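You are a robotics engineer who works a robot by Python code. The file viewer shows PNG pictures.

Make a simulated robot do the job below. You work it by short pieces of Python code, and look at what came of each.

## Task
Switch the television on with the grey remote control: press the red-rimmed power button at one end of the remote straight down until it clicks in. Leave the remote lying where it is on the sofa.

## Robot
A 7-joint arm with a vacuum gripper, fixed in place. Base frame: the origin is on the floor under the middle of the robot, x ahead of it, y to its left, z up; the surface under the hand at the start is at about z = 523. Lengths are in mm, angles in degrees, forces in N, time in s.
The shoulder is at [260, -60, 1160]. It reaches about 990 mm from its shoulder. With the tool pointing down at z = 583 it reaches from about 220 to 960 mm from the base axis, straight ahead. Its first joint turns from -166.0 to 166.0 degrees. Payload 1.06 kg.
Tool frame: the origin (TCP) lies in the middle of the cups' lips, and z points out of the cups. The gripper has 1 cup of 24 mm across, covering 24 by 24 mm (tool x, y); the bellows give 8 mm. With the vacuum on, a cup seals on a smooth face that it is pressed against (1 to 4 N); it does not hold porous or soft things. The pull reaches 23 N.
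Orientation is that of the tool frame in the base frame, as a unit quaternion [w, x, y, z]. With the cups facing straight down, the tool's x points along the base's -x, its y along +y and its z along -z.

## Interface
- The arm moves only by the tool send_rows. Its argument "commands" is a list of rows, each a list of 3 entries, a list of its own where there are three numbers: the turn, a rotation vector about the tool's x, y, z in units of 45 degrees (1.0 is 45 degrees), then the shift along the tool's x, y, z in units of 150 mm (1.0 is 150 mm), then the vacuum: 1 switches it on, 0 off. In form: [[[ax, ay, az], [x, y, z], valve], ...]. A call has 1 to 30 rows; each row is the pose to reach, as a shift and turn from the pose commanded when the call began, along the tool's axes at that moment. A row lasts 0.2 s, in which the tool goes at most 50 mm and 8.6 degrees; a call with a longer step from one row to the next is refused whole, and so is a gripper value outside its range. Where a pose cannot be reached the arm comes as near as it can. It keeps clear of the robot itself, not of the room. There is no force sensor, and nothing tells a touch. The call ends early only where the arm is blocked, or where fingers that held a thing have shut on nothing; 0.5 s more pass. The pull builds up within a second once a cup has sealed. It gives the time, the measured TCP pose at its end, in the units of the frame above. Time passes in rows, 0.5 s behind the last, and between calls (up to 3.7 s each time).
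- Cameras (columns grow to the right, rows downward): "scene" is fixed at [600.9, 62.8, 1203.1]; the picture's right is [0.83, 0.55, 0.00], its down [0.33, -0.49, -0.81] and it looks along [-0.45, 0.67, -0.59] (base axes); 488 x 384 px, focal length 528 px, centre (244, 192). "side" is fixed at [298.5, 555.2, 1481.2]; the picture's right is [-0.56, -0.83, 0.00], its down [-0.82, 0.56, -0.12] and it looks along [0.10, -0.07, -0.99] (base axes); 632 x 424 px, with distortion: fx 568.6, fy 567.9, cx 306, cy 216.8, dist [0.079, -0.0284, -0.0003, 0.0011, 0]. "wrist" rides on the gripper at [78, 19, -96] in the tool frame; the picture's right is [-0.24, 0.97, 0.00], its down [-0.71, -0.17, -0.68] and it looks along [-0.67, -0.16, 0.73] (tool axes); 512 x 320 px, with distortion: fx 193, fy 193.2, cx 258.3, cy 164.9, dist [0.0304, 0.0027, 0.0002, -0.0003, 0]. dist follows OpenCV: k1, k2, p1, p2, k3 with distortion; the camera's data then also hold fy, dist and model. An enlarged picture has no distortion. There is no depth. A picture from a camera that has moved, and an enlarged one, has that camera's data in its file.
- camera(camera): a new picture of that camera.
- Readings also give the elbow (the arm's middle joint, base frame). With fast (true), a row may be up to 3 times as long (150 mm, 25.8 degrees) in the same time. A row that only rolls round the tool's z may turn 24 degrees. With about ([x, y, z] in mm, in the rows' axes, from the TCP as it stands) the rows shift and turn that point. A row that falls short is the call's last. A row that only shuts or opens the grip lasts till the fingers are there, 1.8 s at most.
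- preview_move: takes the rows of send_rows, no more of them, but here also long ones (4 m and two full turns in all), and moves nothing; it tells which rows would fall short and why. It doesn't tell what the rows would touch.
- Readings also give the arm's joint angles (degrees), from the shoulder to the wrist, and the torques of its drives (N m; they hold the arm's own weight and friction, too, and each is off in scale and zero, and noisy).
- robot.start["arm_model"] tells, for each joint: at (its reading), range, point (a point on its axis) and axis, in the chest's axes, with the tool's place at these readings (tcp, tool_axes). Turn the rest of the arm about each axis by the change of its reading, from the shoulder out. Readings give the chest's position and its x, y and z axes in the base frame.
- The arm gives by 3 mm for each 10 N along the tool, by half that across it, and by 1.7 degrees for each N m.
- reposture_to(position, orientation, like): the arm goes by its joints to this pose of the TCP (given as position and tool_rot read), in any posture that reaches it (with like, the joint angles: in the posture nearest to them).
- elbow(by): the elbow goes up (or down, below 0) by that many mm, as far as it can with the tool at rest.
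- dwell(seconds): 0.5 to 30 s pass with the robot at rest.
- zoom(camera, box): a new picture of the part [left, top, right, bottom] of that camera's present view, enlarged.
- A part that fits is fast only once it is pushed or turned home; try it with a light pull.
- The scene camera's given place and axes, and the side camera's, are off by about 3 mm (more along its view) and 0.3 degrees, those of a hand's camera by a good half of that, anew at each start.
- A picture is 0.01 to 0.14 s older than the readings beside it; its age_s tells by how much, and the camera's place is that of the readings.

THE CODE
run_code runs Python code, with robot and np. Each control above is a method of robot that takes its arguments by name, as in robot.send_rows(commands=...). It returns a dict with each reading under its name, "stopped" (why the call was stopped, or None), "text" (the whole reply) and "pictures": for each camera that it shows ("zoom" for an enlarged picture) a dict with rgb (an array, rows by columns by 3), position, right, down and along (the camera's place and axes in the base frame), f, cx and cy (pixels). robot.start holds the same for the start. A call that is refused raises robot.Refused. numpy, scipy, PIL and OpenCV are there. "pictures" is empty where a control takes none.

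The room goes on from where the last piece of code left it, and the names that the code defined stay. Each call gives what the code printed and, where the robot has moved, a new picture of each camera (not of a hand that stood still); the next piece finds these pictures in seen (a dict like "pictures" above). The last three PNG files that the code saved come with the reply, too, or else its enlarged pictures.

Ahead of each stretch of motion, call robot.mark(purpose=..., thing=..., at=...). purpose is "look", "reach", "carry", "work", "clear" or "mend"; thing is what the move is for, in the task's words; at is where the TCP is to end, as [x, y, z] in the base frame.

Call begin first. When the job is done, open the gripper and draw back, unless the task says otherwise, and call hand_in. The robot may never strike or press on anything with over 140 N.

Request:
begin()

```text
The code runs in /workdir/runs/start0.
t: 0.0
position: [72.4, 507.0, 886.3]
tool_rot: [0.0, 0.0, 1.0, 0.0]
joint angles: [-104.6, 53.6, 14.3, 96.8, -21.8, 32.3, 131.8]
joint torques: [1.59, -34.72, 2.69, -5.05, -0.32, 0.04, -0.2]
elbow: [161.7, 281.6, 1376.0]
chest position: [260.7, 0.4, 1159.9]
chest axes: [[1.0, -0.0002, -0.0005], [0.0002, 1.0, -0.0009], [0.0005, 0.0009, 1.0]]
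at 0 s; pictures: scene, wrist, side
```

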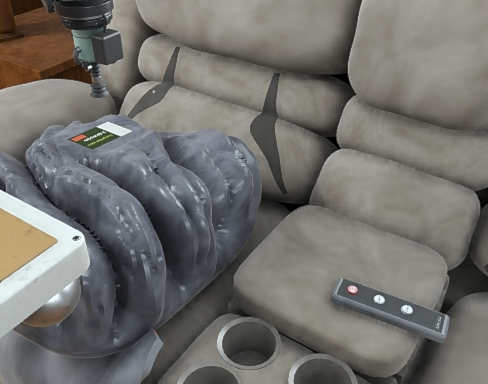

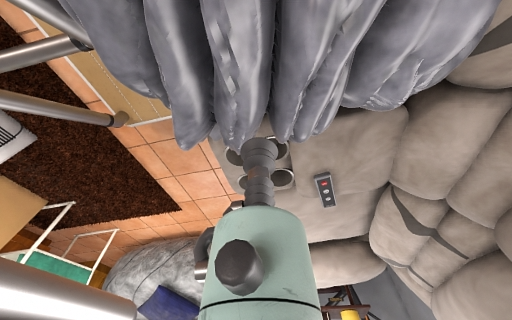

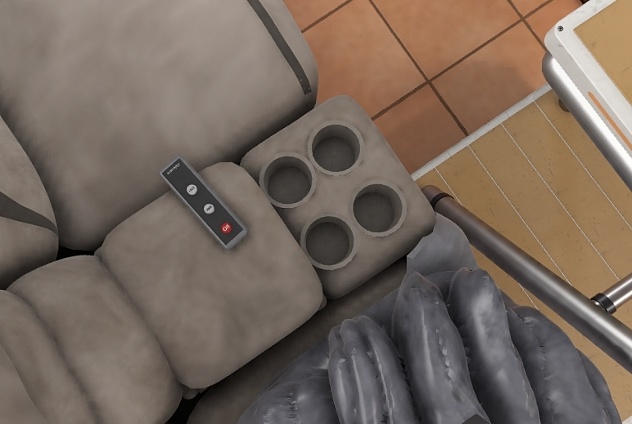

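```python
print(robot.start.keys())
print(robot.start['arm_model'])
for k,v in robot.start['pictures'].items():
    print(k,{a:b for a,b in v.items() if a!='rgb'})
z1=robot.zoom(camera='scene',box=[320,255,460,365])
z2=robot.zoom(camera='side',box=[140,150,290,255])
z3=robot.zoom(camera='wrist',box=[280,160,370,220])
for z in (z1,z2,z3):
    print(z['text']); print({a:(b if a!='rgb' else b.shape) for a,b in z['pictures']['zoom'].items()})
```

```text
dict_keys(['stopped', 'text', 't', 'position', 'tool_rot', 'joint angles', 'joint torques', 'elbow', 'chest position', 'chest axes', 'pictures', 'arm_model'])
{'at': [-104.61, 53.65, 14.25, 96.75, -21.76, 32.34, 131.82], 'range': [[-164.0, 164.0], [-84.0, 118.0], [-147.0, 147.0], [2.0, 147.0], [-164.0, 164.0], [-115.0, 115.0], [-172.0, 172.0]], 'point': [[-0.5, -60.9, -149.6], [-0.6, -61.1, 0.4], [-25.9, 35.5, 74.0], [-99.9, 280.4, 214.9], [-151.4, 360.2, 135.4], [-189.5, 505.2, -75.1], [-189.5, 505.2, -145.1]], 'axis': [[0.0005, 0.0009, -1.0], [-0.9677, -0.2523, -0.0008], [-0.2035, 0.7788, 0.5934], [-0.9011, -0.3859, 0.1975], [-0.3562, 0.3995, -0.8447], [-0.7454, -0.6667, -0.001], [0.0005, 0.0009, -1.0]], 'slides': [False, False, False, False, False, False, False], 'tcp': [-189.4, 505.4, -273.1], 'tool_axes': [[-1.0, 0.0002, -0.0005], [0.0002, 1.0, 0.0009], [0.0005, 0.0009, -1.0]]}
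scene {'position': array([ 600.9,   62.8, 1203.1]), 'right': array([0.8329, 0.5534, 0.    ]), 'down': array([ 0.326 , -0.4907, -0.808 ]), 'along': array([-0.4472,  0.673 , -0.5891]), 'f': 527.5, 'cx': 244.0, 'cy': 192.0, 'age_s': 0.062}
wrist {'position': array([ -7.2, 526.5, 980.6]), 'right': array([ 2.345e-01,  9.722e-01, -9.000e-04]), 'down': array([ 0.7084, -0.1703,  0.685 ]), 'along': array([ 0.6656, -0.1612, -0.7287]), 'f': 193.0, 'cx': 258.3, 'cy': 164.9, 'fy': 193.2, 'dist': array([ 0.0304,  0.0027,  0.0002, -0.0003,  0.    ]), 'model': 'radial', 'age_s': 0.035}
side {'position': array([ 298.5,  555.2, 1481.2]), 'right': array([-0.5628, -0.8266,  0.    ]), 'down': array([-0.8208,  0.5589, -0.1179]), 'along': array([ 0.0975, -0.0664, -0.993 ]), 'f': 568.6, 'cx': 306.0, 'cy': 216.8, 'fy': 567.9, 'dist': array([ 0.079 , -0.0284, -0.0003,  0.0011,  0.    ]), 'model': 'radial', 'age_s': 0.072}
3.49 times; it has an f, cx and cy of its own
{'position': array([ 600.9,   62.8, 1203.1]), 'right': array([0.8329, 0.5534, 0.    ]), 'down': array([ 0.326 , -0.4907, -0.808 ]), 'along': array([-0.4472,  0.673 , -0.5891]), 'f': 1838.8, 'cx': -264.9, 'cy': -219.3, 'age_s': 0.062, 'rgb': (384, 488, 3)}
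4.01 times; it has an f, cx and cy of its own
{'position': array([ 298.5,  555.2, 1481.2]), 'right': array([-0.5628, -0.8266,  0.    ]), 'down': array([-0.8208,  0.5589, -0.1179]), 'along': array([ 0.0975, -0.0664, -0.993 ]), 'f': 2281.5, 'cx': 679.1, 'cy': 267.8, 'age_s': 0.072, 'rgb': (421, 632, 3)}
5.36 times; it has an f, cx and cy of its own
{'position': array([ -7.2, 526.5, 980.6]), 'right': array([ 2.345e-01,  9.722e-01, -9.000e-04]), 'down': array([ 0.7084, -0.1703,  0.685 ]), 'along': array([ 0.6656, -0.1612, -0.7287]), 'f': 1034.2, 'cx': -98.3, 'cy': 25.9, 'age_s': 0.035, 'rgb': (320, 512, 3)}
at 0 s; pictures: 002_zoom.png, 003_zoom.png, 004_zoom.png
```

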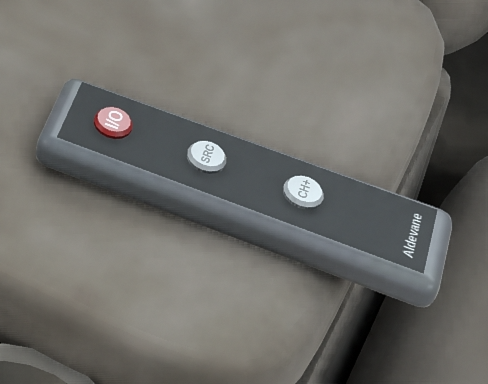

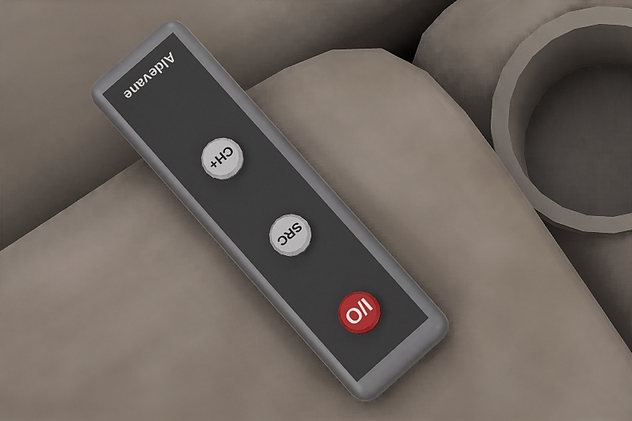

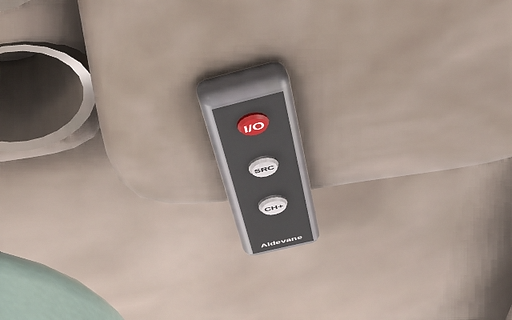

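```python
from PIL import Image
import cv2
Z=[z['pictures']['zoom'] for z in (z1,z2,z3)]
def ray(c,u,v):
    if 'dist' in c and c.get('dist') is not None:
        K=np.array([[c['f'],0,c['cx']],[0,c.get('fy',c['f']),c['cy']],[0,0,1]])
        x,y=cv2.undistortPoints(np.array([[[u,v]]],float),K,np.array(c['dist']))[0,0]
    else:
        x=(u-c['cx'])/c['f'];y=(v-c['cy'])/c['f']
    d=x*np.array(c['right'])+y*np.array(c['down'])+np.array(c['along'])
    return np.array(c['position'],float),d/np.linalg.norm(d)
def tri(rs):
    A=np.zeros((3,3));b=np.zeros(3)
    for o,d in rs:
        M=np.eye(3)-np.outer(d,d);A+=M;b+=M@o
    p=np.linalg.solve(A,b)
    return p,[round(float(np.linalg.norm(np.cross(p-o,d))),1) for o,d in rs]
def proj(c,p):
    q=np.array(p,float)-c['position']
    X=np.array([q@c['right'],q@c['down'],q@c['along']])
    K=np.array([[c['f'],0,c['cx']],[0,c.get('fy',c['f']),c['cy']],[0,0,1]])
    return cv2.projectPoints(X[None],np.zeros(3),np.zeros(3),K,np.array(c.get('dist',np.zeros(5)),float))[0].ravel()
pts={'red':[(113.5,120),(359.5,311.5),(253.5,126)],
'src':[(207.5,154),(290,234),(264,168.5)],
'ch':[(304,188),(221.5,158),(273.5,207.5)],
'c1':[(81,81),(357,381),(283,91)],
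'c2':[(57,138),(429,317),(212,109)],
'c3':[(424,273),(173,31),(253,254)],
'c4':[(437,209),(103,95),(313,241)]}
for k,v in pts.items():
    rs=[ray(c,*uv) for c,uv in zip(Z,v)]
    print(k,tri(rs), tri(rs[:2]))
a=robot.zoom(camera='scene',box=[325,262,405,325])
b=robot.zoom(camera='side',box=[175,190,280,260])
c=robot.zoom(camera='scene',box=[40,0,170,110])
```

```text
red (array([433.76072556, 608.21222722, 623.7721065 ]), [2.1, 3.3, 2.0]) (array([434.51125493, 605.87531728, 628.52095966]), [1.8, 1.8])
src (array([473.84272371, 614.03412864, 621.68276879]), [1.9, 3.2, 2.0]) (array([474.34133863, 611.65556136, 626.47650865]), [1.6, 1.6])
ch (array([513.58609422, 619.79497243, 620.10956519]), [1.9, 3.1, 1.9]) (array([513.8336503 , 617.45155194, 624.89376082]), [1.5, 1.5])
c1 (array([412.13471614, 623.42672066, 621.98968562]), [2.4, 3.7, 2.1]) (array([413.08642818, 620.9234198 , 627.02553564]), [2.1, 2.1])
c2 (array([417.55500187, 587.75719284, 621.61398378]), [2.1, 3.3, 1.9]) (array([418.36620432, 585.47617254, 626.17624222]), [1.9, 1.9])
c3 (array([567.49279266, 609.03897079, 614.27919954]), [1.8, 3.2, 2.1]) (array([567.38921569, 606.45834653, 619.41891185]), [1.4, 1.4])
c4 (array([561.86313761, 644.75132844, 614.20078738]), [1.6, 2.8, 1.9]) (array([561.81844003, 642.35545855, 618.81025129]), [1.2, 1.2])
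at 0 s; pictures: 005_zoom.png, 006_zoom.png, 007_zoom.png
```

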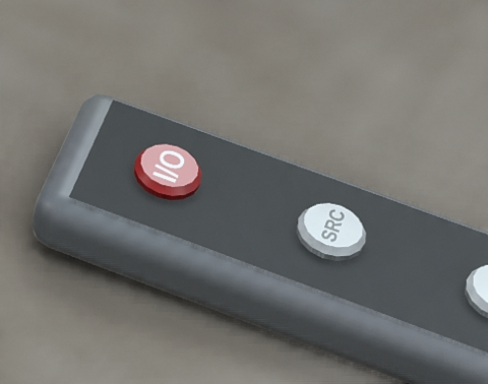

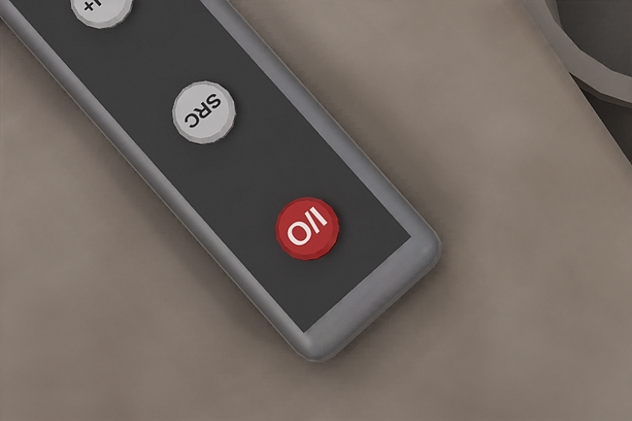

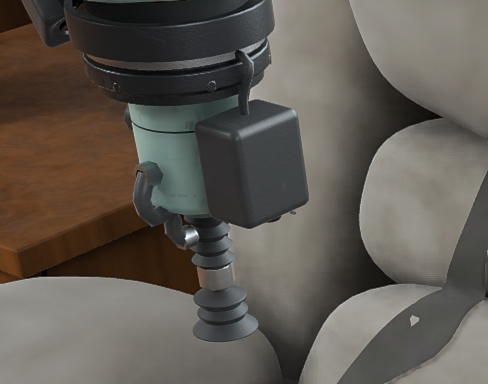

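```python
ZA=a['pictures']['zoom'];ZB=b['pictures']['zoom'];ZC=c['pictures']['zoom']
print(proj(ZC,robot.start['position']))
S=robot.start['pictures']
for p in ([72,507,886],[150,530,880],[250,556,850],[350,585,790],[434,608,690]):
    print(p,proj(S['scene'],p),proj(S['side'],p),proj(S['wrist'],p))
d=robot.zoom(camera='side',box=[300,250,560,424])
e=robot.zoom(camera='scene',box=[10,90,280,302])
f=robot.zoom(camera='wrist',box=[208,120,312,185])
ZF=f['pictures']['zoom'];print(proj(ZF,robot.start['position']))
```

```text
[233.39968097 327.75889563]
[72, 507, 886] [101.80397974  94.00877516] [475.44370181 448.32185657] [257.83535171 156.57861618]
[150, 530, 880] [156.62714609 105.98806755] [408.68240808 392.16404833] [302.34830503 210.63996425]
[250, 556, 850] [229.36948996 138.17804658] [330.43792703 321.78502586] [324.48979224 230.14283538]
[350, 585, 790] [303.69691176 188.82743574] [261.75212217 262.861948  ] [332.8381294  224.54388595]
[434, 608, 690] [359.38428699 257.70184104] [220.17136872 225.07208343] [330.40434457 204.20831473]
[245.92178965 183.51744159]
at 0 s; pictures: 008_zoom.png, 009_zoom.png, 010_zoom.png
```

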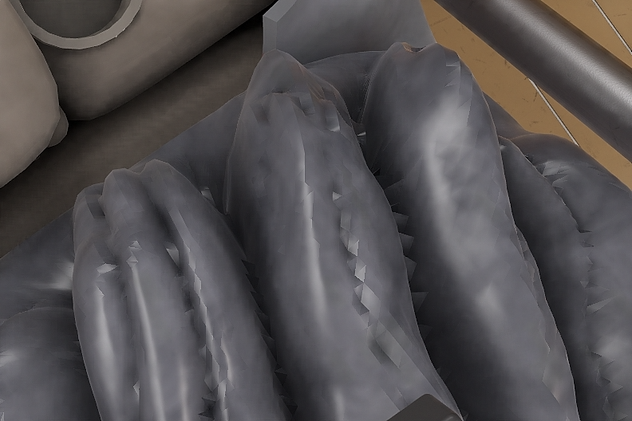

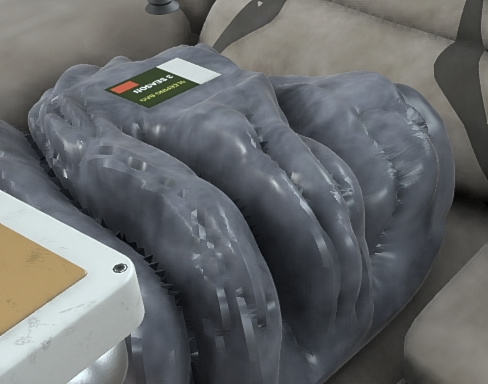

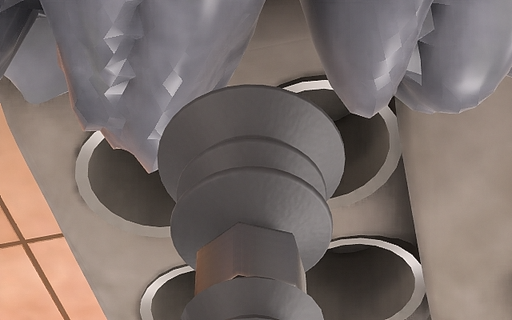

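```python
from scipy.spatial.transform import Rotation as Rot
R0=np.diag([-1.,1.,-1.])
cmd=np.array(robot.start['position'],float)
def rows_for(pts,origin):
    return [[[0,0,0],list(map(float,R0.T@(np.array(p)-origin)/150)),0] for p in pts]
goal=np.array([434,608,665.])
P=np.array([cmd,[380,593,900],[434,608,880],goal])
t=np.linspace(0,1,400)[:,None]
B=(1-t)**3*P[0]+3*(1-t)**2*t*P[1]+3*(1-t)*t**2*P[2]+t**3*P[3]
s=np.r_[0,np.cumsum(np.linalg.norm(np.diff(B,axis=0),axis=1))]
w=np.array([.3,.65,.9,1,1,1,1,1,1,1,.9,.75,.5,.25]);u=np.cumsum(w)/w.sum()*s[-1]
path=np.stack([np.interp(u,s,B[:,i]) for i in range(3)],1)
print(path.round(0),np.diff(np.r_[0,u]).round(0))
rows=rows_for(path,cmd)
pv=robot.preview_move(commands=rows);print(pv['text'])
```

```text
[[ 86. 511. 887.]
 [115. 519. 888.]
 [156. 530. 889.]
 [202. 543. 890.]
 [247. 556. 888.]
 [292. 568. 884.]
 [337. 581. 875.]
 [378. 592. 855.]
 [408. 601. 821.]
 [425. 605. 777.]
 [431. 607. 736.]
 [433. 608. 700.]
 [434. 608. 677.]
 [434. 608. 665.]] [14. 31. 42. 47. 47. 47. 47. 47. 47. 47. 42. 35. 24. 12.]
every row is in reach
at 0 s; pictures: scene, wrist, side
```

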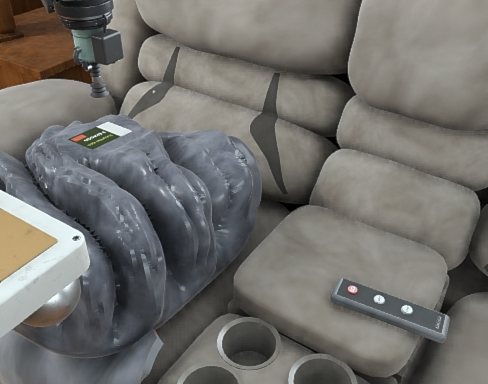

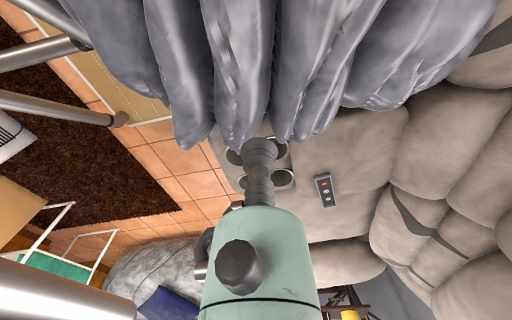

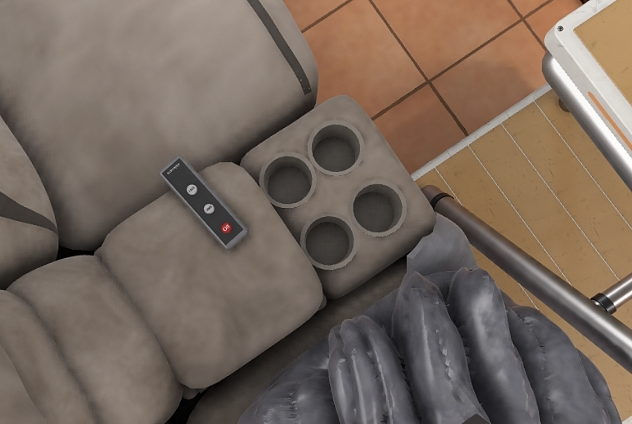

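```python
print(tri([ray(S['scene'],76.5,238),ray(S['side'],560.5,28.5)]))
print(pv.keys())
```

```text
(array([359.96684168, 225.72456711, 968.09941735]), [2.4, 2.4])
dict_keys(['stopped', 'text', 'every row is in reach', 'pictures'])
at 0 s; pictures: none, as the robot has not moved
```

```python
robot.mark(purpose='reach',thing='red-rimmed power button of the grey remote control',at=goal.tolist())
r=robot.send_rows(commands=rows);print(r['text'])
cmd=goal.copy()
H=r
g1=robot.zoom(camera='scene',box=[312,240,402,311])
g2=robot.zoom(camera='wrist',box=[198,100,318,175])
for g in (g1,g2):
    c_=g['pictures']['zoom'];print({k:v for k,v in c_.items() if k!='rgb'},proj(c_,r['position']),proj(c_,[433.8,608.2,623.8]))
```

```text
t: 3.8
position: [434.0, 608.1, 665.0]
tool_rot: [-0.001, 0.0, 1.0, 0.0]
joint angles: [-71.9, 89.9, 19.4, 54.5, -31.1, 40.0, 96.8]
joint torques: [1.07, -39.29, 3.29, -5.39, -0.39, 0.06, -0.14]
elbow: [377.3, 336.1, 1124.0]
joints allow a turn about the tool's z of: [90.0, -280.0]
chest position: [261.1, 0.7, 1159.8]
chest axes: [[1.0, 0.0, -0.0009], [0.0, 1.0, -0.0011], [0.0009, 0.0011, 1.0]]
{'position': array([ 600.9,   62.8, 1203.1]), 'right': array([0.8329, 0.5534, 0.    ]), 'down': array([ 0.326 , -0.4907, -0.808 ]), 'along': array([-0.4472,  0.673 , -0.5891]), 'f': 2853.0, 'cx': -367.2, 'cy': -259.6, 'age_s': 0.075} [244.89701447 164.60349813] [225.39695068 272.24317117]
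{'position': array([354.4, 625.7, 761.1]), 'right': array([ 0.2341,  0.9722, -0.0014]), 'down': array([ 0.7091, -0.1697,  0.6843]), 'along': array([ 0.6651, -0.1612, -0.7292]), 'f': 825.7, 'cx': 257.1, 'cy': 276.5, 'age_s': 0.047} [267.9788451 234.9696949] [266.46378369  92.63370498]
at 4 s; pictures: scene, wrist, side, 014_zoom.png, 015_zoom.png
```

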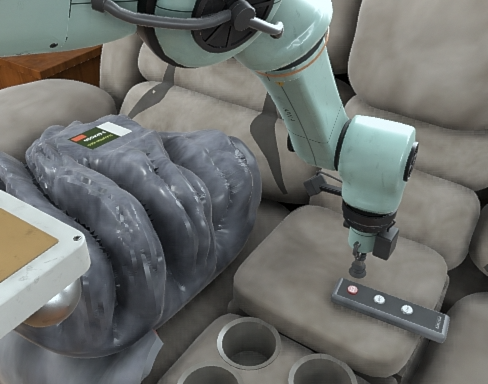

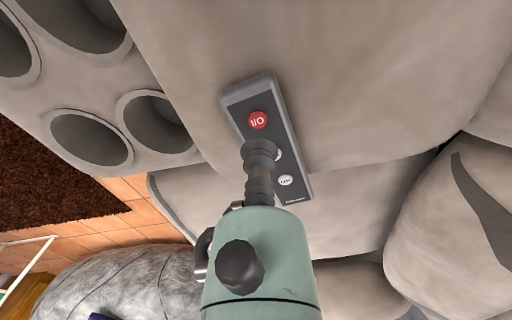

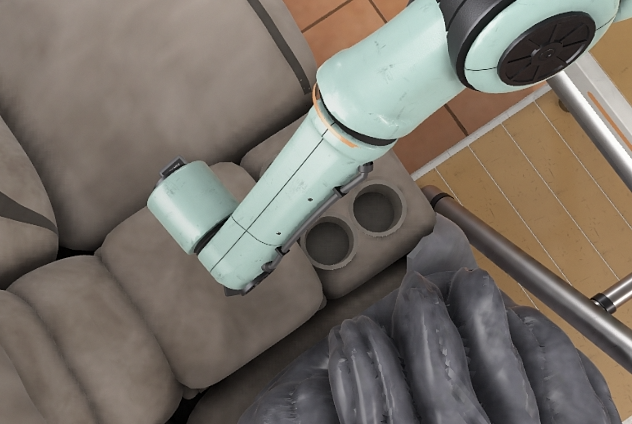

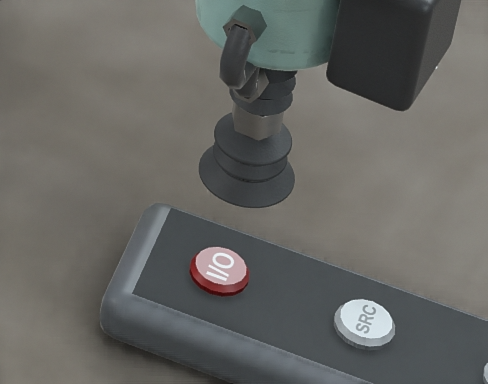

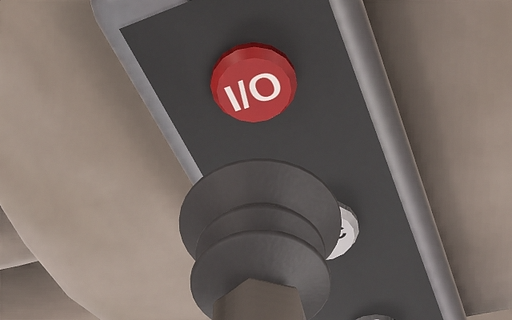

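```python
G1=g1['pictures']['zoom'];G2=g2['pictures']['zoom']
def up(c,box,k=4):
    return Image.fromarray(c['rgb']).crop(box).resize(((box[2]-box[0])*k,(box[3]-box[1])*k),Image.BICUBIC)
up(G1,(170,110,320,310),5).save('a.png');up(G2,(160,30,360,290),4).save('b.png')
cup=tri([ray(G1,246.5,171),ray(G2,260,223)]);btn=tri([ray(G1,220.5,267),ray(G2,253,91)])
print(cup,btn,btn[0]-cup[0])
print(tri([ray(Z[2],253.5,126),ray(G2,253,91)]))
print(tri([ray(Z[1],359.5,311.5),ray(G2,253,91),ray(G1,220.5,267),ray(Z[2],253.5,126)]))
```

```text
(array([434.12068192, 607.5097485 , 662.73774818]), [0.9, 0.9]) (array([432.11428896, 606.49169978, 626.15835729]), [0.6, 0.6]) [ -2.00639296  -1.01804872 -36.57939089]
(array([431.04421675, 607.41510837, 625.03373201]), [1.7, 1.7])
(array([433.45587626, 607.48385745, 624.15938193]), [3.4, 1.8, 1.7, 2.4])
at 4 s; pictures: a.png, b.png
```

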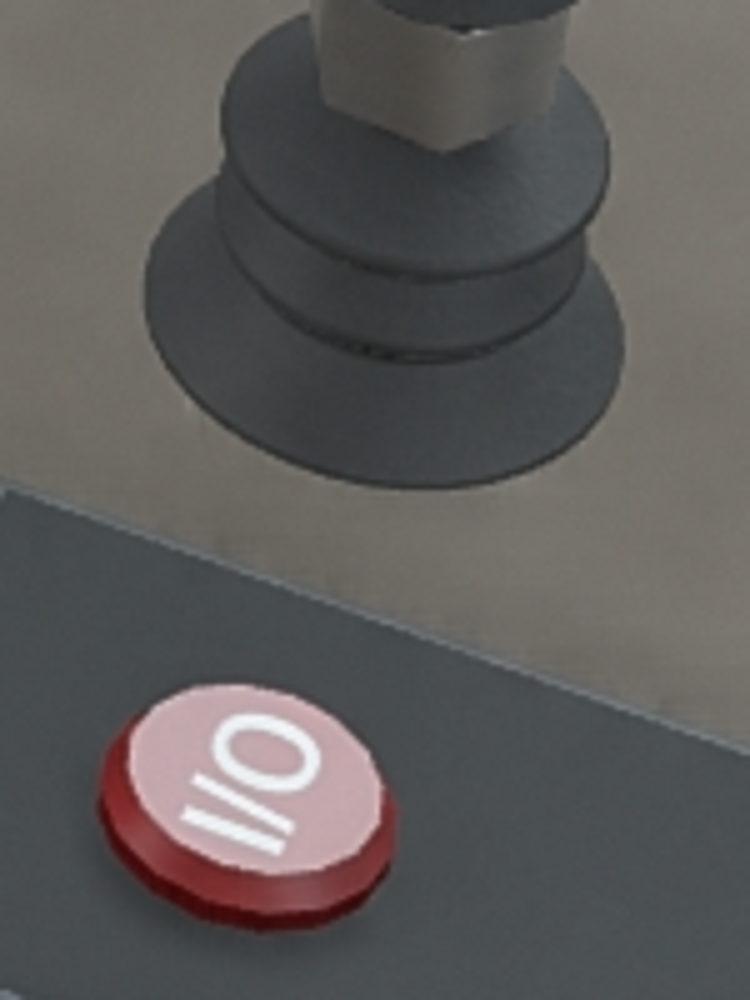

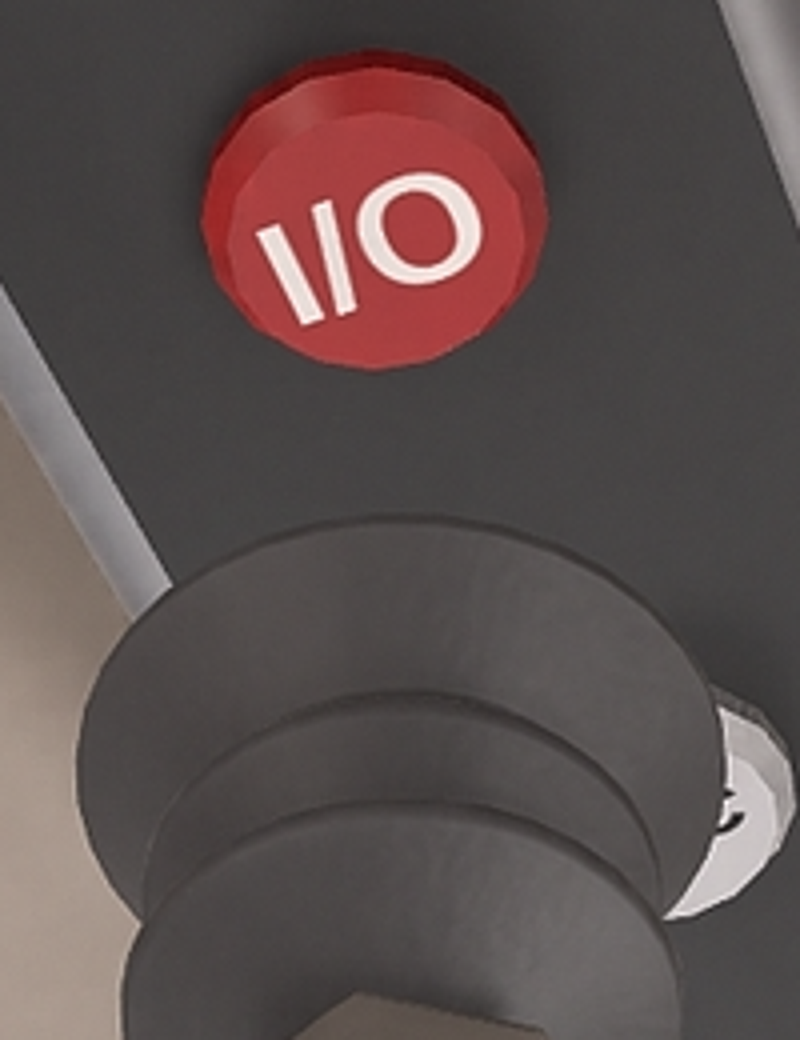

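```python
xy=[437.0,607.7]
path=[[435.2,607.9,658],[436.6,607.75,646],xy+[636],xy+[630],xy+[626],xy+[623],xy+[620.3],xy+[618.5]]
robot.mark(purpose='work',thing='red-rimmed power button of the grey remote control',at=path[-1])
r=robot.send_rows(commands=rows_for(path,cmd));print(r['text'])
cmd=np.array(path[-1],float)
p1=robot.zoom(camera='scene',box=[312,240,402,311])
p2=robot.zoom(camera='wrist',box=[215,120,300,173])
```

```text
t: 5.7
position: [435.4, 607.0, 619.7]
tool_rot: [-0.001, 0.0, 1.0, 0.0]
joint angles: [-72.4, 97.4, 21.1, 45.0, -32.4, 41.8, 94.8]
joint torques: [1.86, -37.4, 3.4, -5.31, -0.47, -0.12, -0.19]
elbow: [369.1, 330.2, 1070.0]
joints allow a turn about the tool's z of: [90.0, -280.0]
chest position: [261.1, 0.5, 1159.9]
chest axes: [[1.0, 0.0, -0.0008], [0.0, 1.0, -0.001], [0.0008, 0.001, 1.0]]
at 6 s; pictures: scene, wrist, side, 018_zoom.png, 019_zoom.png
```

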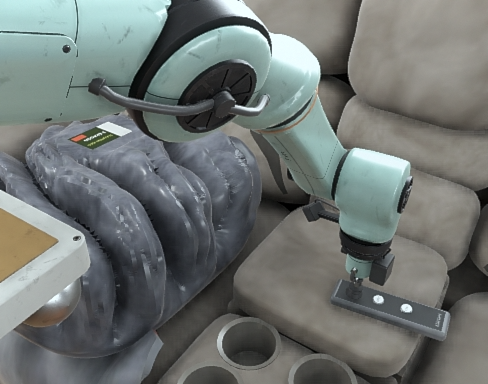

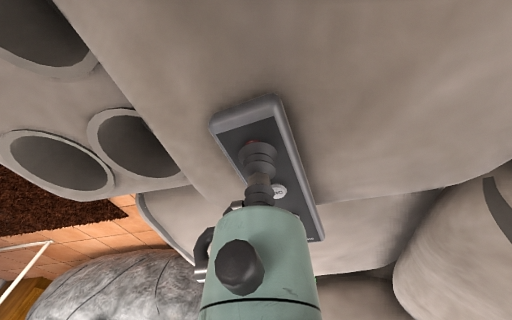

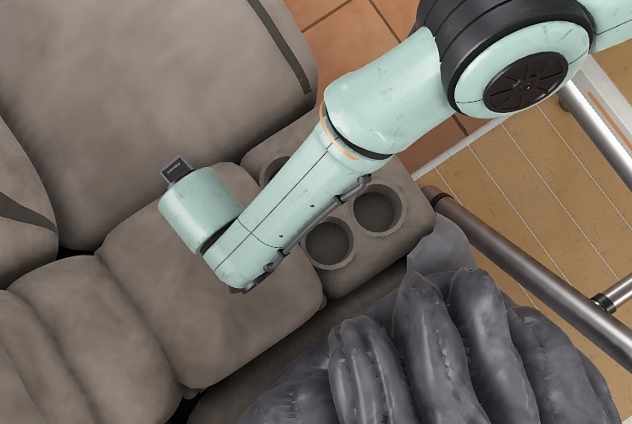

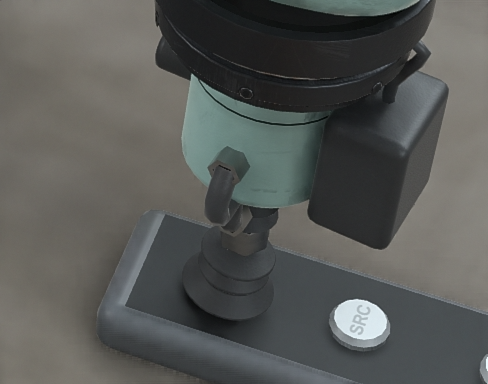

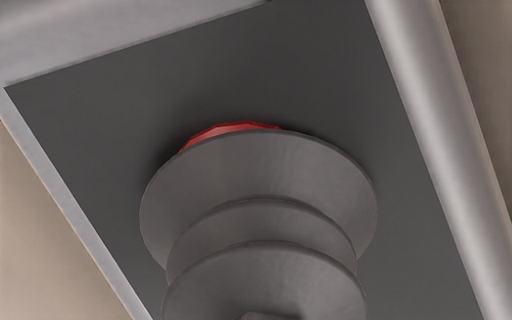

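```python
P1=p1['pictures']['zoom'];P2=p2['pictures']['zoom'];PR=r
print({k:v for k,v in P2.items() if k!='rgb'})
p3=robot.zoom(camera='wrist',box=[198,100,318,175]);P3=p3['pictures']['zoom']
print({k:v for k,v in P3.items() if k!='rgb'})
up(P2,(130,90,390,250),4).save('a.png');up(P3,(0,0,512,320),2).save('b.png');up(P1,(90,190,410,384),3).save('c.png')
```

```text
{'position': array([356.3, 625.6, 714.7]), 'right': array([ 0.2339,  0.9722, -0.0023]), 'down': array([ 0.7106, -0.1693,  0.6828]), 'along': array([ 0.6635, -0.1614, -0.7306]), 'f': 1164.2, 'cx': 260.5, 'cy': 270.5, 'age_s': 0.031}
{'position': array([356.3, 625.6, 714.7]), 'right': array([ 0.2339,  0.9722, -0.0023]), 'down': array([ 0.7106, -0.1693,  0.6828]), 'along': array([ 0.6635, -0.1614, -0.7306]), 'f': 825.7, 'cx': 257.1, 'cy': 276.5, 'age_s': 0.031}
at 6 s; pictures: a.png, b.png, c.png
```

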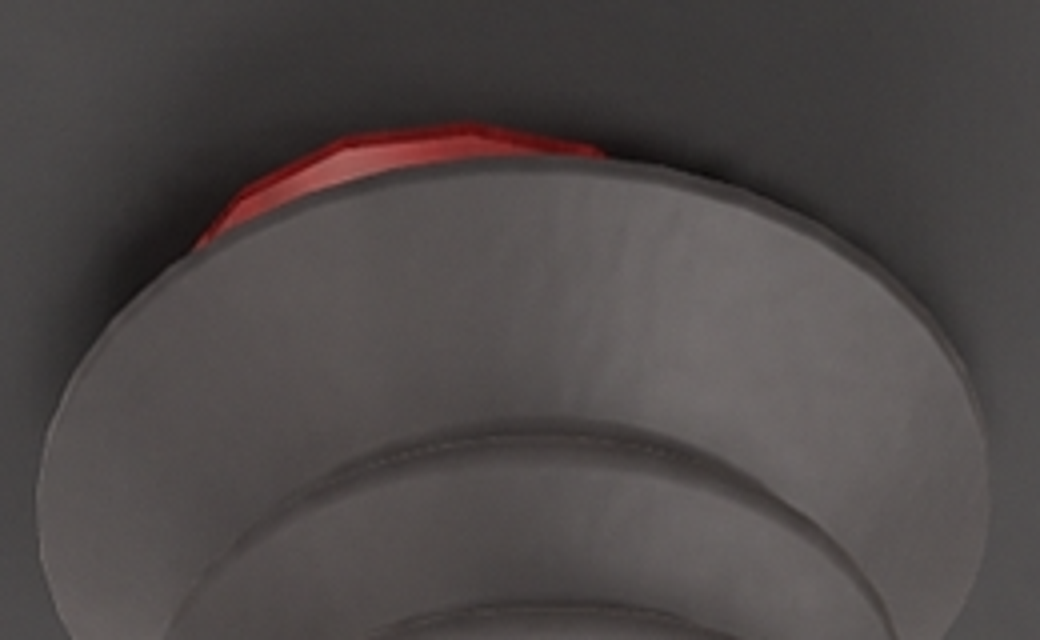

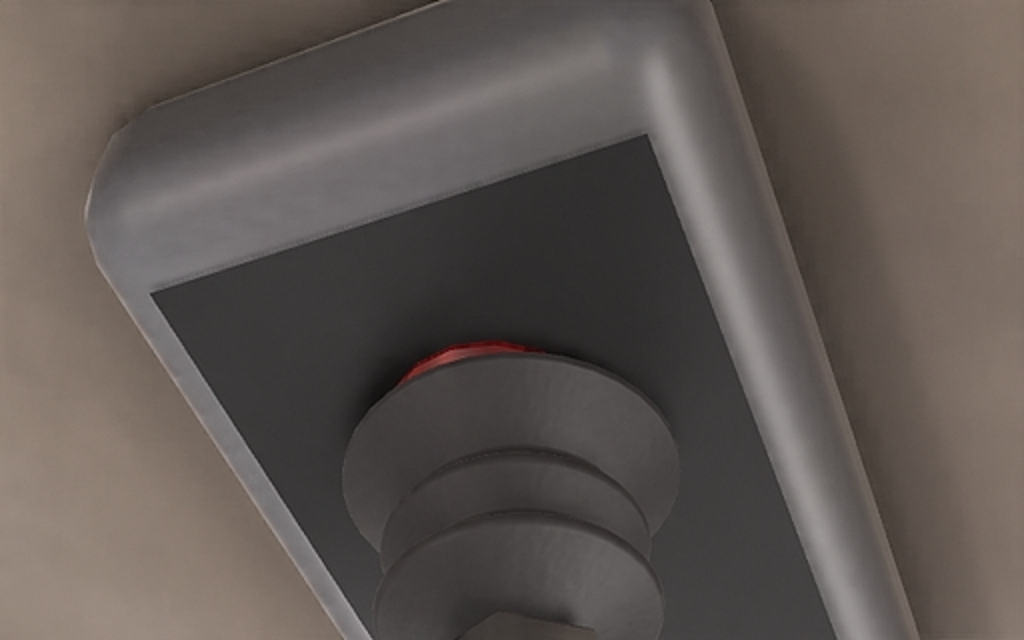

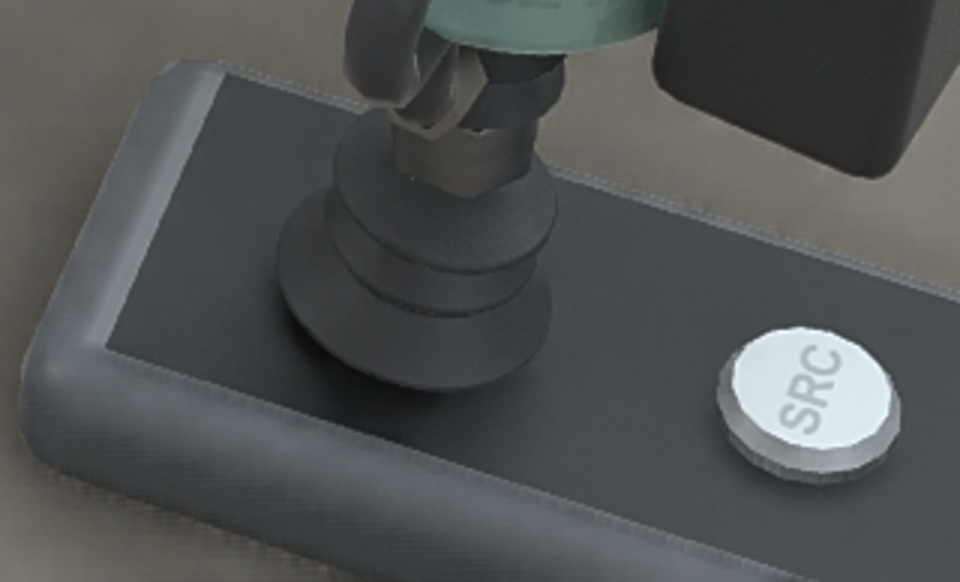

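```python
path=[xy+[616.7],xy+[614.9],xy+[613.5]]
robot.mark(purpose='work',thing='red-rimmed power button of the grey remote control',at=path[-1])
r=robot.send_rows(commands=rows_for(path,cmd));print(r['text'])
cmd=np.array(path[-1],float)
Q1=robot.zoom(camera='scene',box=[312,240,402,311])['pictures']['zoom']
Q2=robot.zoom(camera='wrist',box=[215,120,300,173])['pictures']['zoom']
Q3=robot.zoom(camera='wrist',box=[198,100,318,175])['pictures']['zoom']
up(Q2,(130,90,390,250),4).save('a.png');up(Q3,(0,0,512,320),2).save('b.png');up(Q1,(90,190,410,384),3).save('c.png')
```

```text
t: 6.6
position: [435.3, 608.0, 617.2]
tool_rot: [0.0, 0.0, 1.0, 0.0]
joint angles: [-72.5, 98.1, 21.3, 44.0, -32.5, 42.1, 94.6]
joint torques: [2.14, -35.42, 2.79, -5.82, -0.61, -0.13, -0.24]
elbow: [368.7, 328.7, 1065.9]
joints allow a turn about the tool's z of: [90.0, -280.0]
chest position: [261.0, 0.4, 1159.9]
chest axes: [[1.0, 0.0, -0.0008], [0.0, 1.0, -0.0009], [0.0008, 0.0009, 1.0]]
at 7 s; pictures: scene, wrist, side, a.png, b.png, c.png
```

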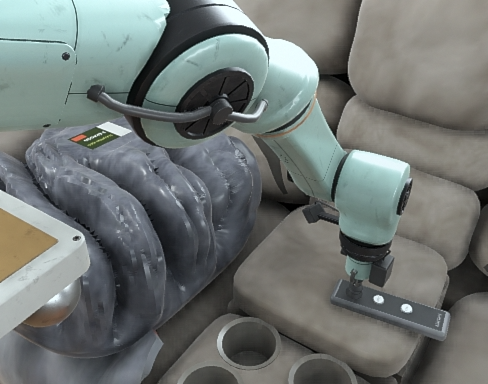

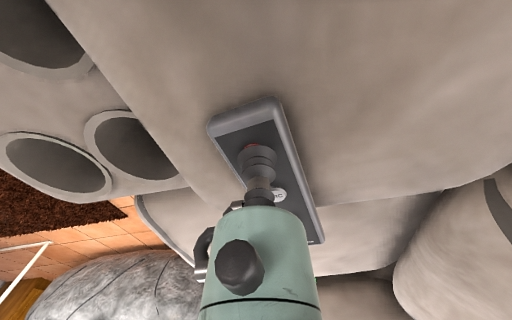

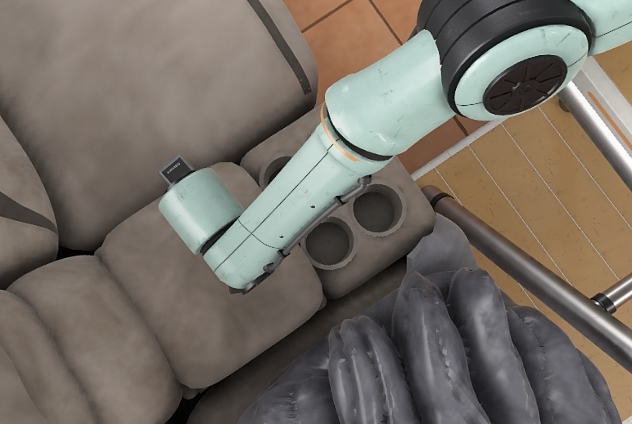

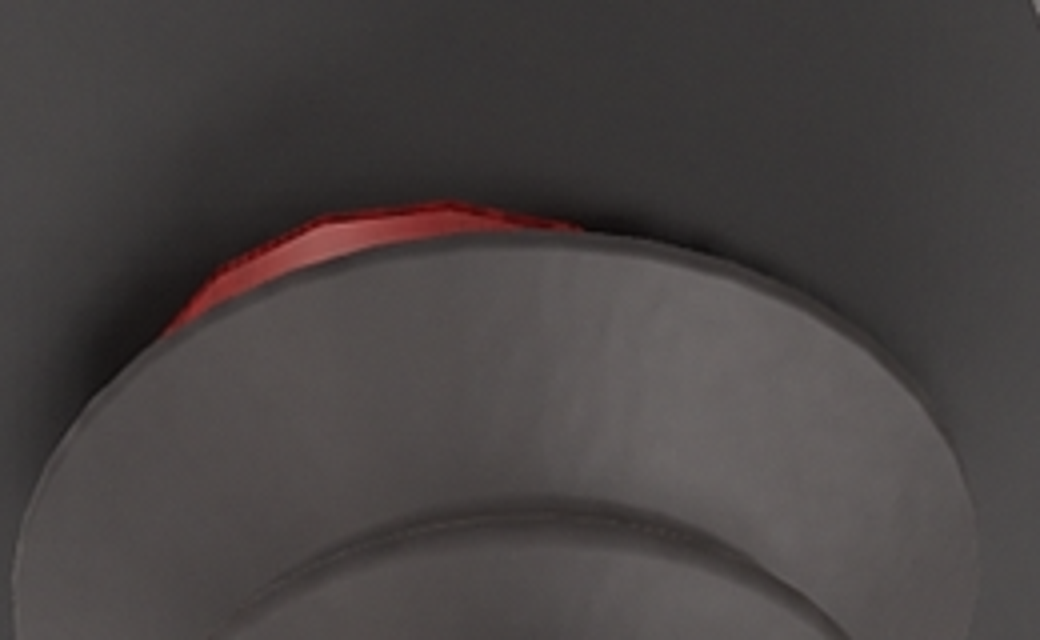

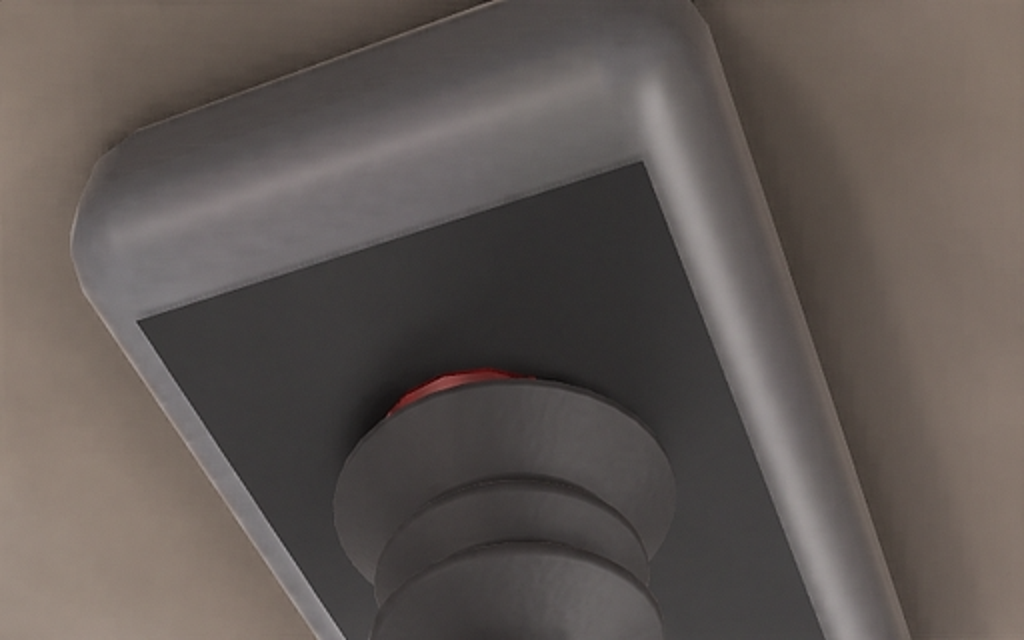

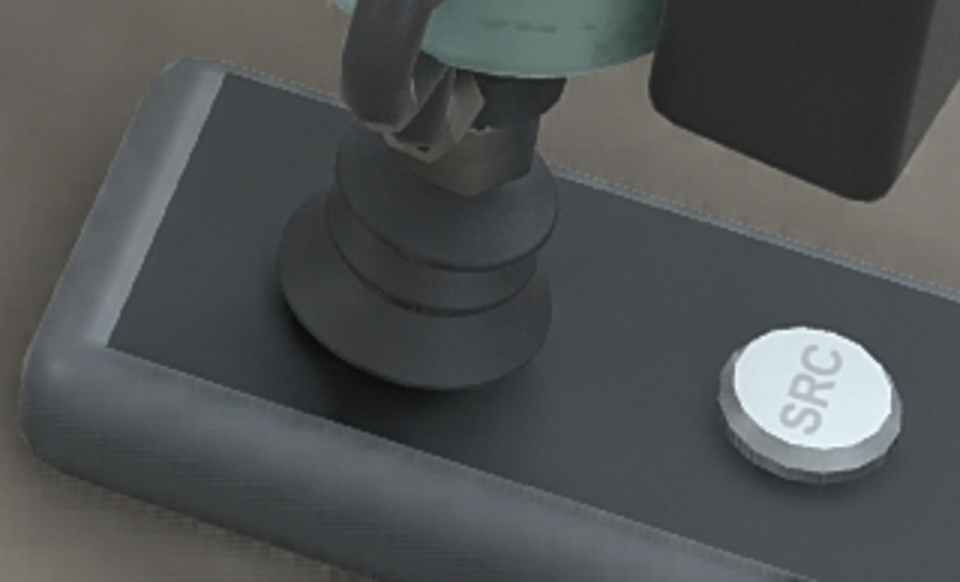

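```python
def prof(c,u,v0,v1):
    return [(v,tuple(c['rgb'][v,u-1:u+2].mean(0).round().astype(int).tolist())) for v in range(v0,v1)]
print('free',prof(G2,253,39,62))
print('P',prof(P2,246,117,133))
print('Q',prof(Q2,242,137,152))
def tcam(c,uv):
    o,d=ray(c,*uv);return o,d
for name,sc,wr,uvs,uvw in (('P',P1,P3,[(90+226/3,190+72/3),(90+106/3,190+346/3)],[(648/2,134/2),(150/2,293/2)]),
                           ('Q',Q1,Q3,[(90+226/3,190+72/3),(90+107/3,190+345/3)],[(643/2,161/2),(136/2,321/2)])):
    print(name,[tri([ray(sc,*a_),ray(wr,*b_)]) for a_,b_ in zip(uvs,uvw)],wr['position'])
print('free',tri([ray(G1,131,293),ray(G2,119,29)]))
```

```text
free [(39, (52, 49, 49)), (40, (50, 46, 46)), (41, (63, 48, 48)), (42, (66, 28, 29)), (43, (73, 13, 14)), (44, (86, 16, 17)), (45, (86, 13, 14)), (46, (95, 13, 13)), (47, (147, 51, 50)), (48, (154, 49, 48)), (49, (151, 45, 44)), (50, (150, 45, 44)), (51, (150, 44, 43)), (52, (152, 45, 45)), (53, (152, 46, 46)), (54, (152, 45, 45)), (55, (151, 44, 44)), (56, (150, 44, 43)), (57, (149, 43, 42)), (58, (166, 61, 61)), (59, (170, 66, 67)), (60, (168, 63, 64)), (61, (169, 64, 65))]
P [(117, (47, 42, 43)), (118, (46, 39, 40)), (119, (51, 36, 37)), (120, (66, 31, 31)), (121, (83, 24, 24)), (122, (91, 17, 16)), (123, (100, 20, 19)), (124, (131, 47, 46)), (125, (136, 51, 50)), (126, (130, 46, 45)), (127, (127, 46, 46)), (128, (117, 50, 49)), (129, (94, 52, 51)), (130, (69, 51, 50)), (131, (64, 57, 56)), (132, (64, 60, 59))]
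Q [(137, (43, 40, 39)), (138, (43, 37, 37)), (139, (53, 33, 33)), (140, (70, 25, 26)), (141, (76, 11, 11)), (142, (96, 22, 22)), (143, (126, 49, 48)), (144, (124, 47, 44)), (145, (120, 43, 41)), (146, (119, 44, 43)), (147, (113, 49, 48)), (148, (87, 47, 47)), (149, (64, 47, 47)), (150, (57, 52, 51)), (151, (58, 54, 54))]
P [(array([409.14719128, 621.84722696, 620.58042754]), [0.6, 0.6]), (array([414.1366372 , 585.93555844, 618.8425264 ]), [0.6, 0.6])] [356.3 625.6 714.7]
Q [(array([409.70593207, 620.68808291, 621.95617481]), [0.5, 0.5]), (array([414.66780041, 585.0314918 , 620.13753248]), [0.5, 0.5])] [357.  624.9 712.2]
free (array([415.33736948, 585.99711309, 624.4372935 ]), [0.5, 0.5])
at 7 s; pictures: none, as the robot has not moved
```

```python
path=[xy+[z] for z in (617,621.5,626,631,641,662,695,730,752,760)]
robot.mark(purpose='clear',thing='grey remote control',at=path[-1])
r=robot.send_rows(commands=rows_for(path,cmd));print(r['text'])
cmd=np.array(path[-1],float)
E1=robot.zoom(camera='scene',box=[320,255,460,365])['pictures']['zoom']
E2=robot.zoom(camera='scene',box=[325,262,405,325])['pictures']['zoom']
Image.fromarray(np.hstack([Z[0]['rgb'],E1['rgb']])).save('a.png')
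Image.fromarray(np.hstack([ZA['rgb'],E2['rgb']])).save('b.png')
```

```text
t: 8.9
position: [436.1, 607.8, 760.5]
tool_rot: [-0.001, 0.0, 1.0, 0.0]
joint angles: [-70.7, 77.1, 18.7, 66.6, -28.6, 40.7, 97.5]
joint torques: [2.27, -39.19, 4.36, -5.51, -0.49, 0.11, -0.26]
elbow: [382.4, 332.0, 1217.7]
joints allow a turn about the tool's z of: [100.0, -290.0]
chest position: [261.1, 0.7, 1159.8]
chest axes: [[1.0, 0.0, -0.0009], [0.0, 1.0, -0.0011], [0.0009, 0.0011, 1.0]]
at 9 s; pictures: scene, wrist, side, a.png, b.png
```

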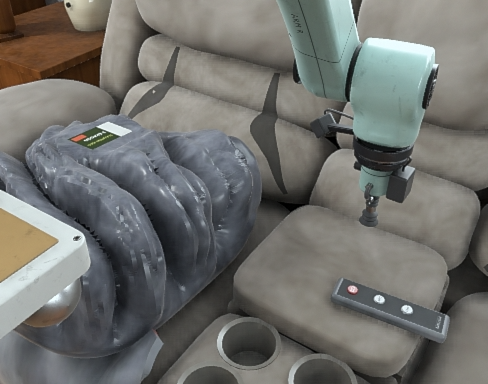

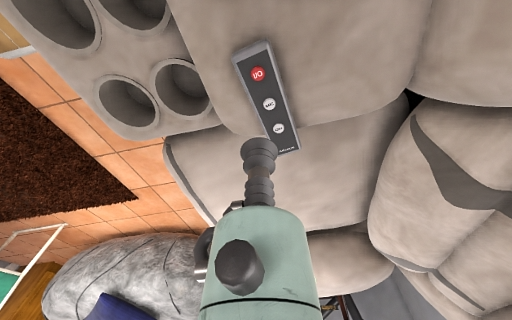

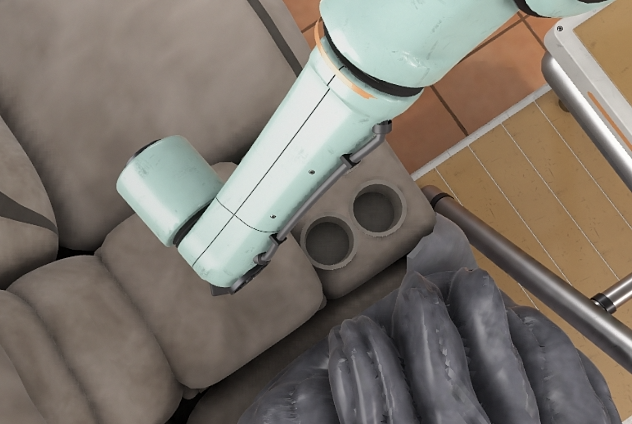

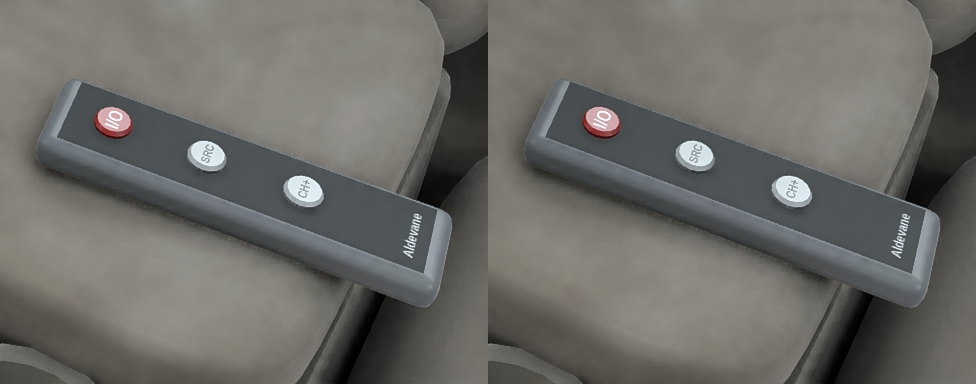

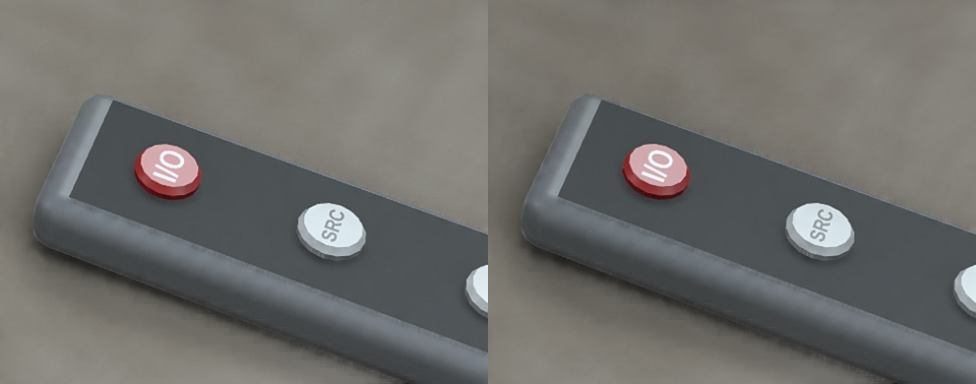

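Request:
hand_in()

```text
Handed in.
```

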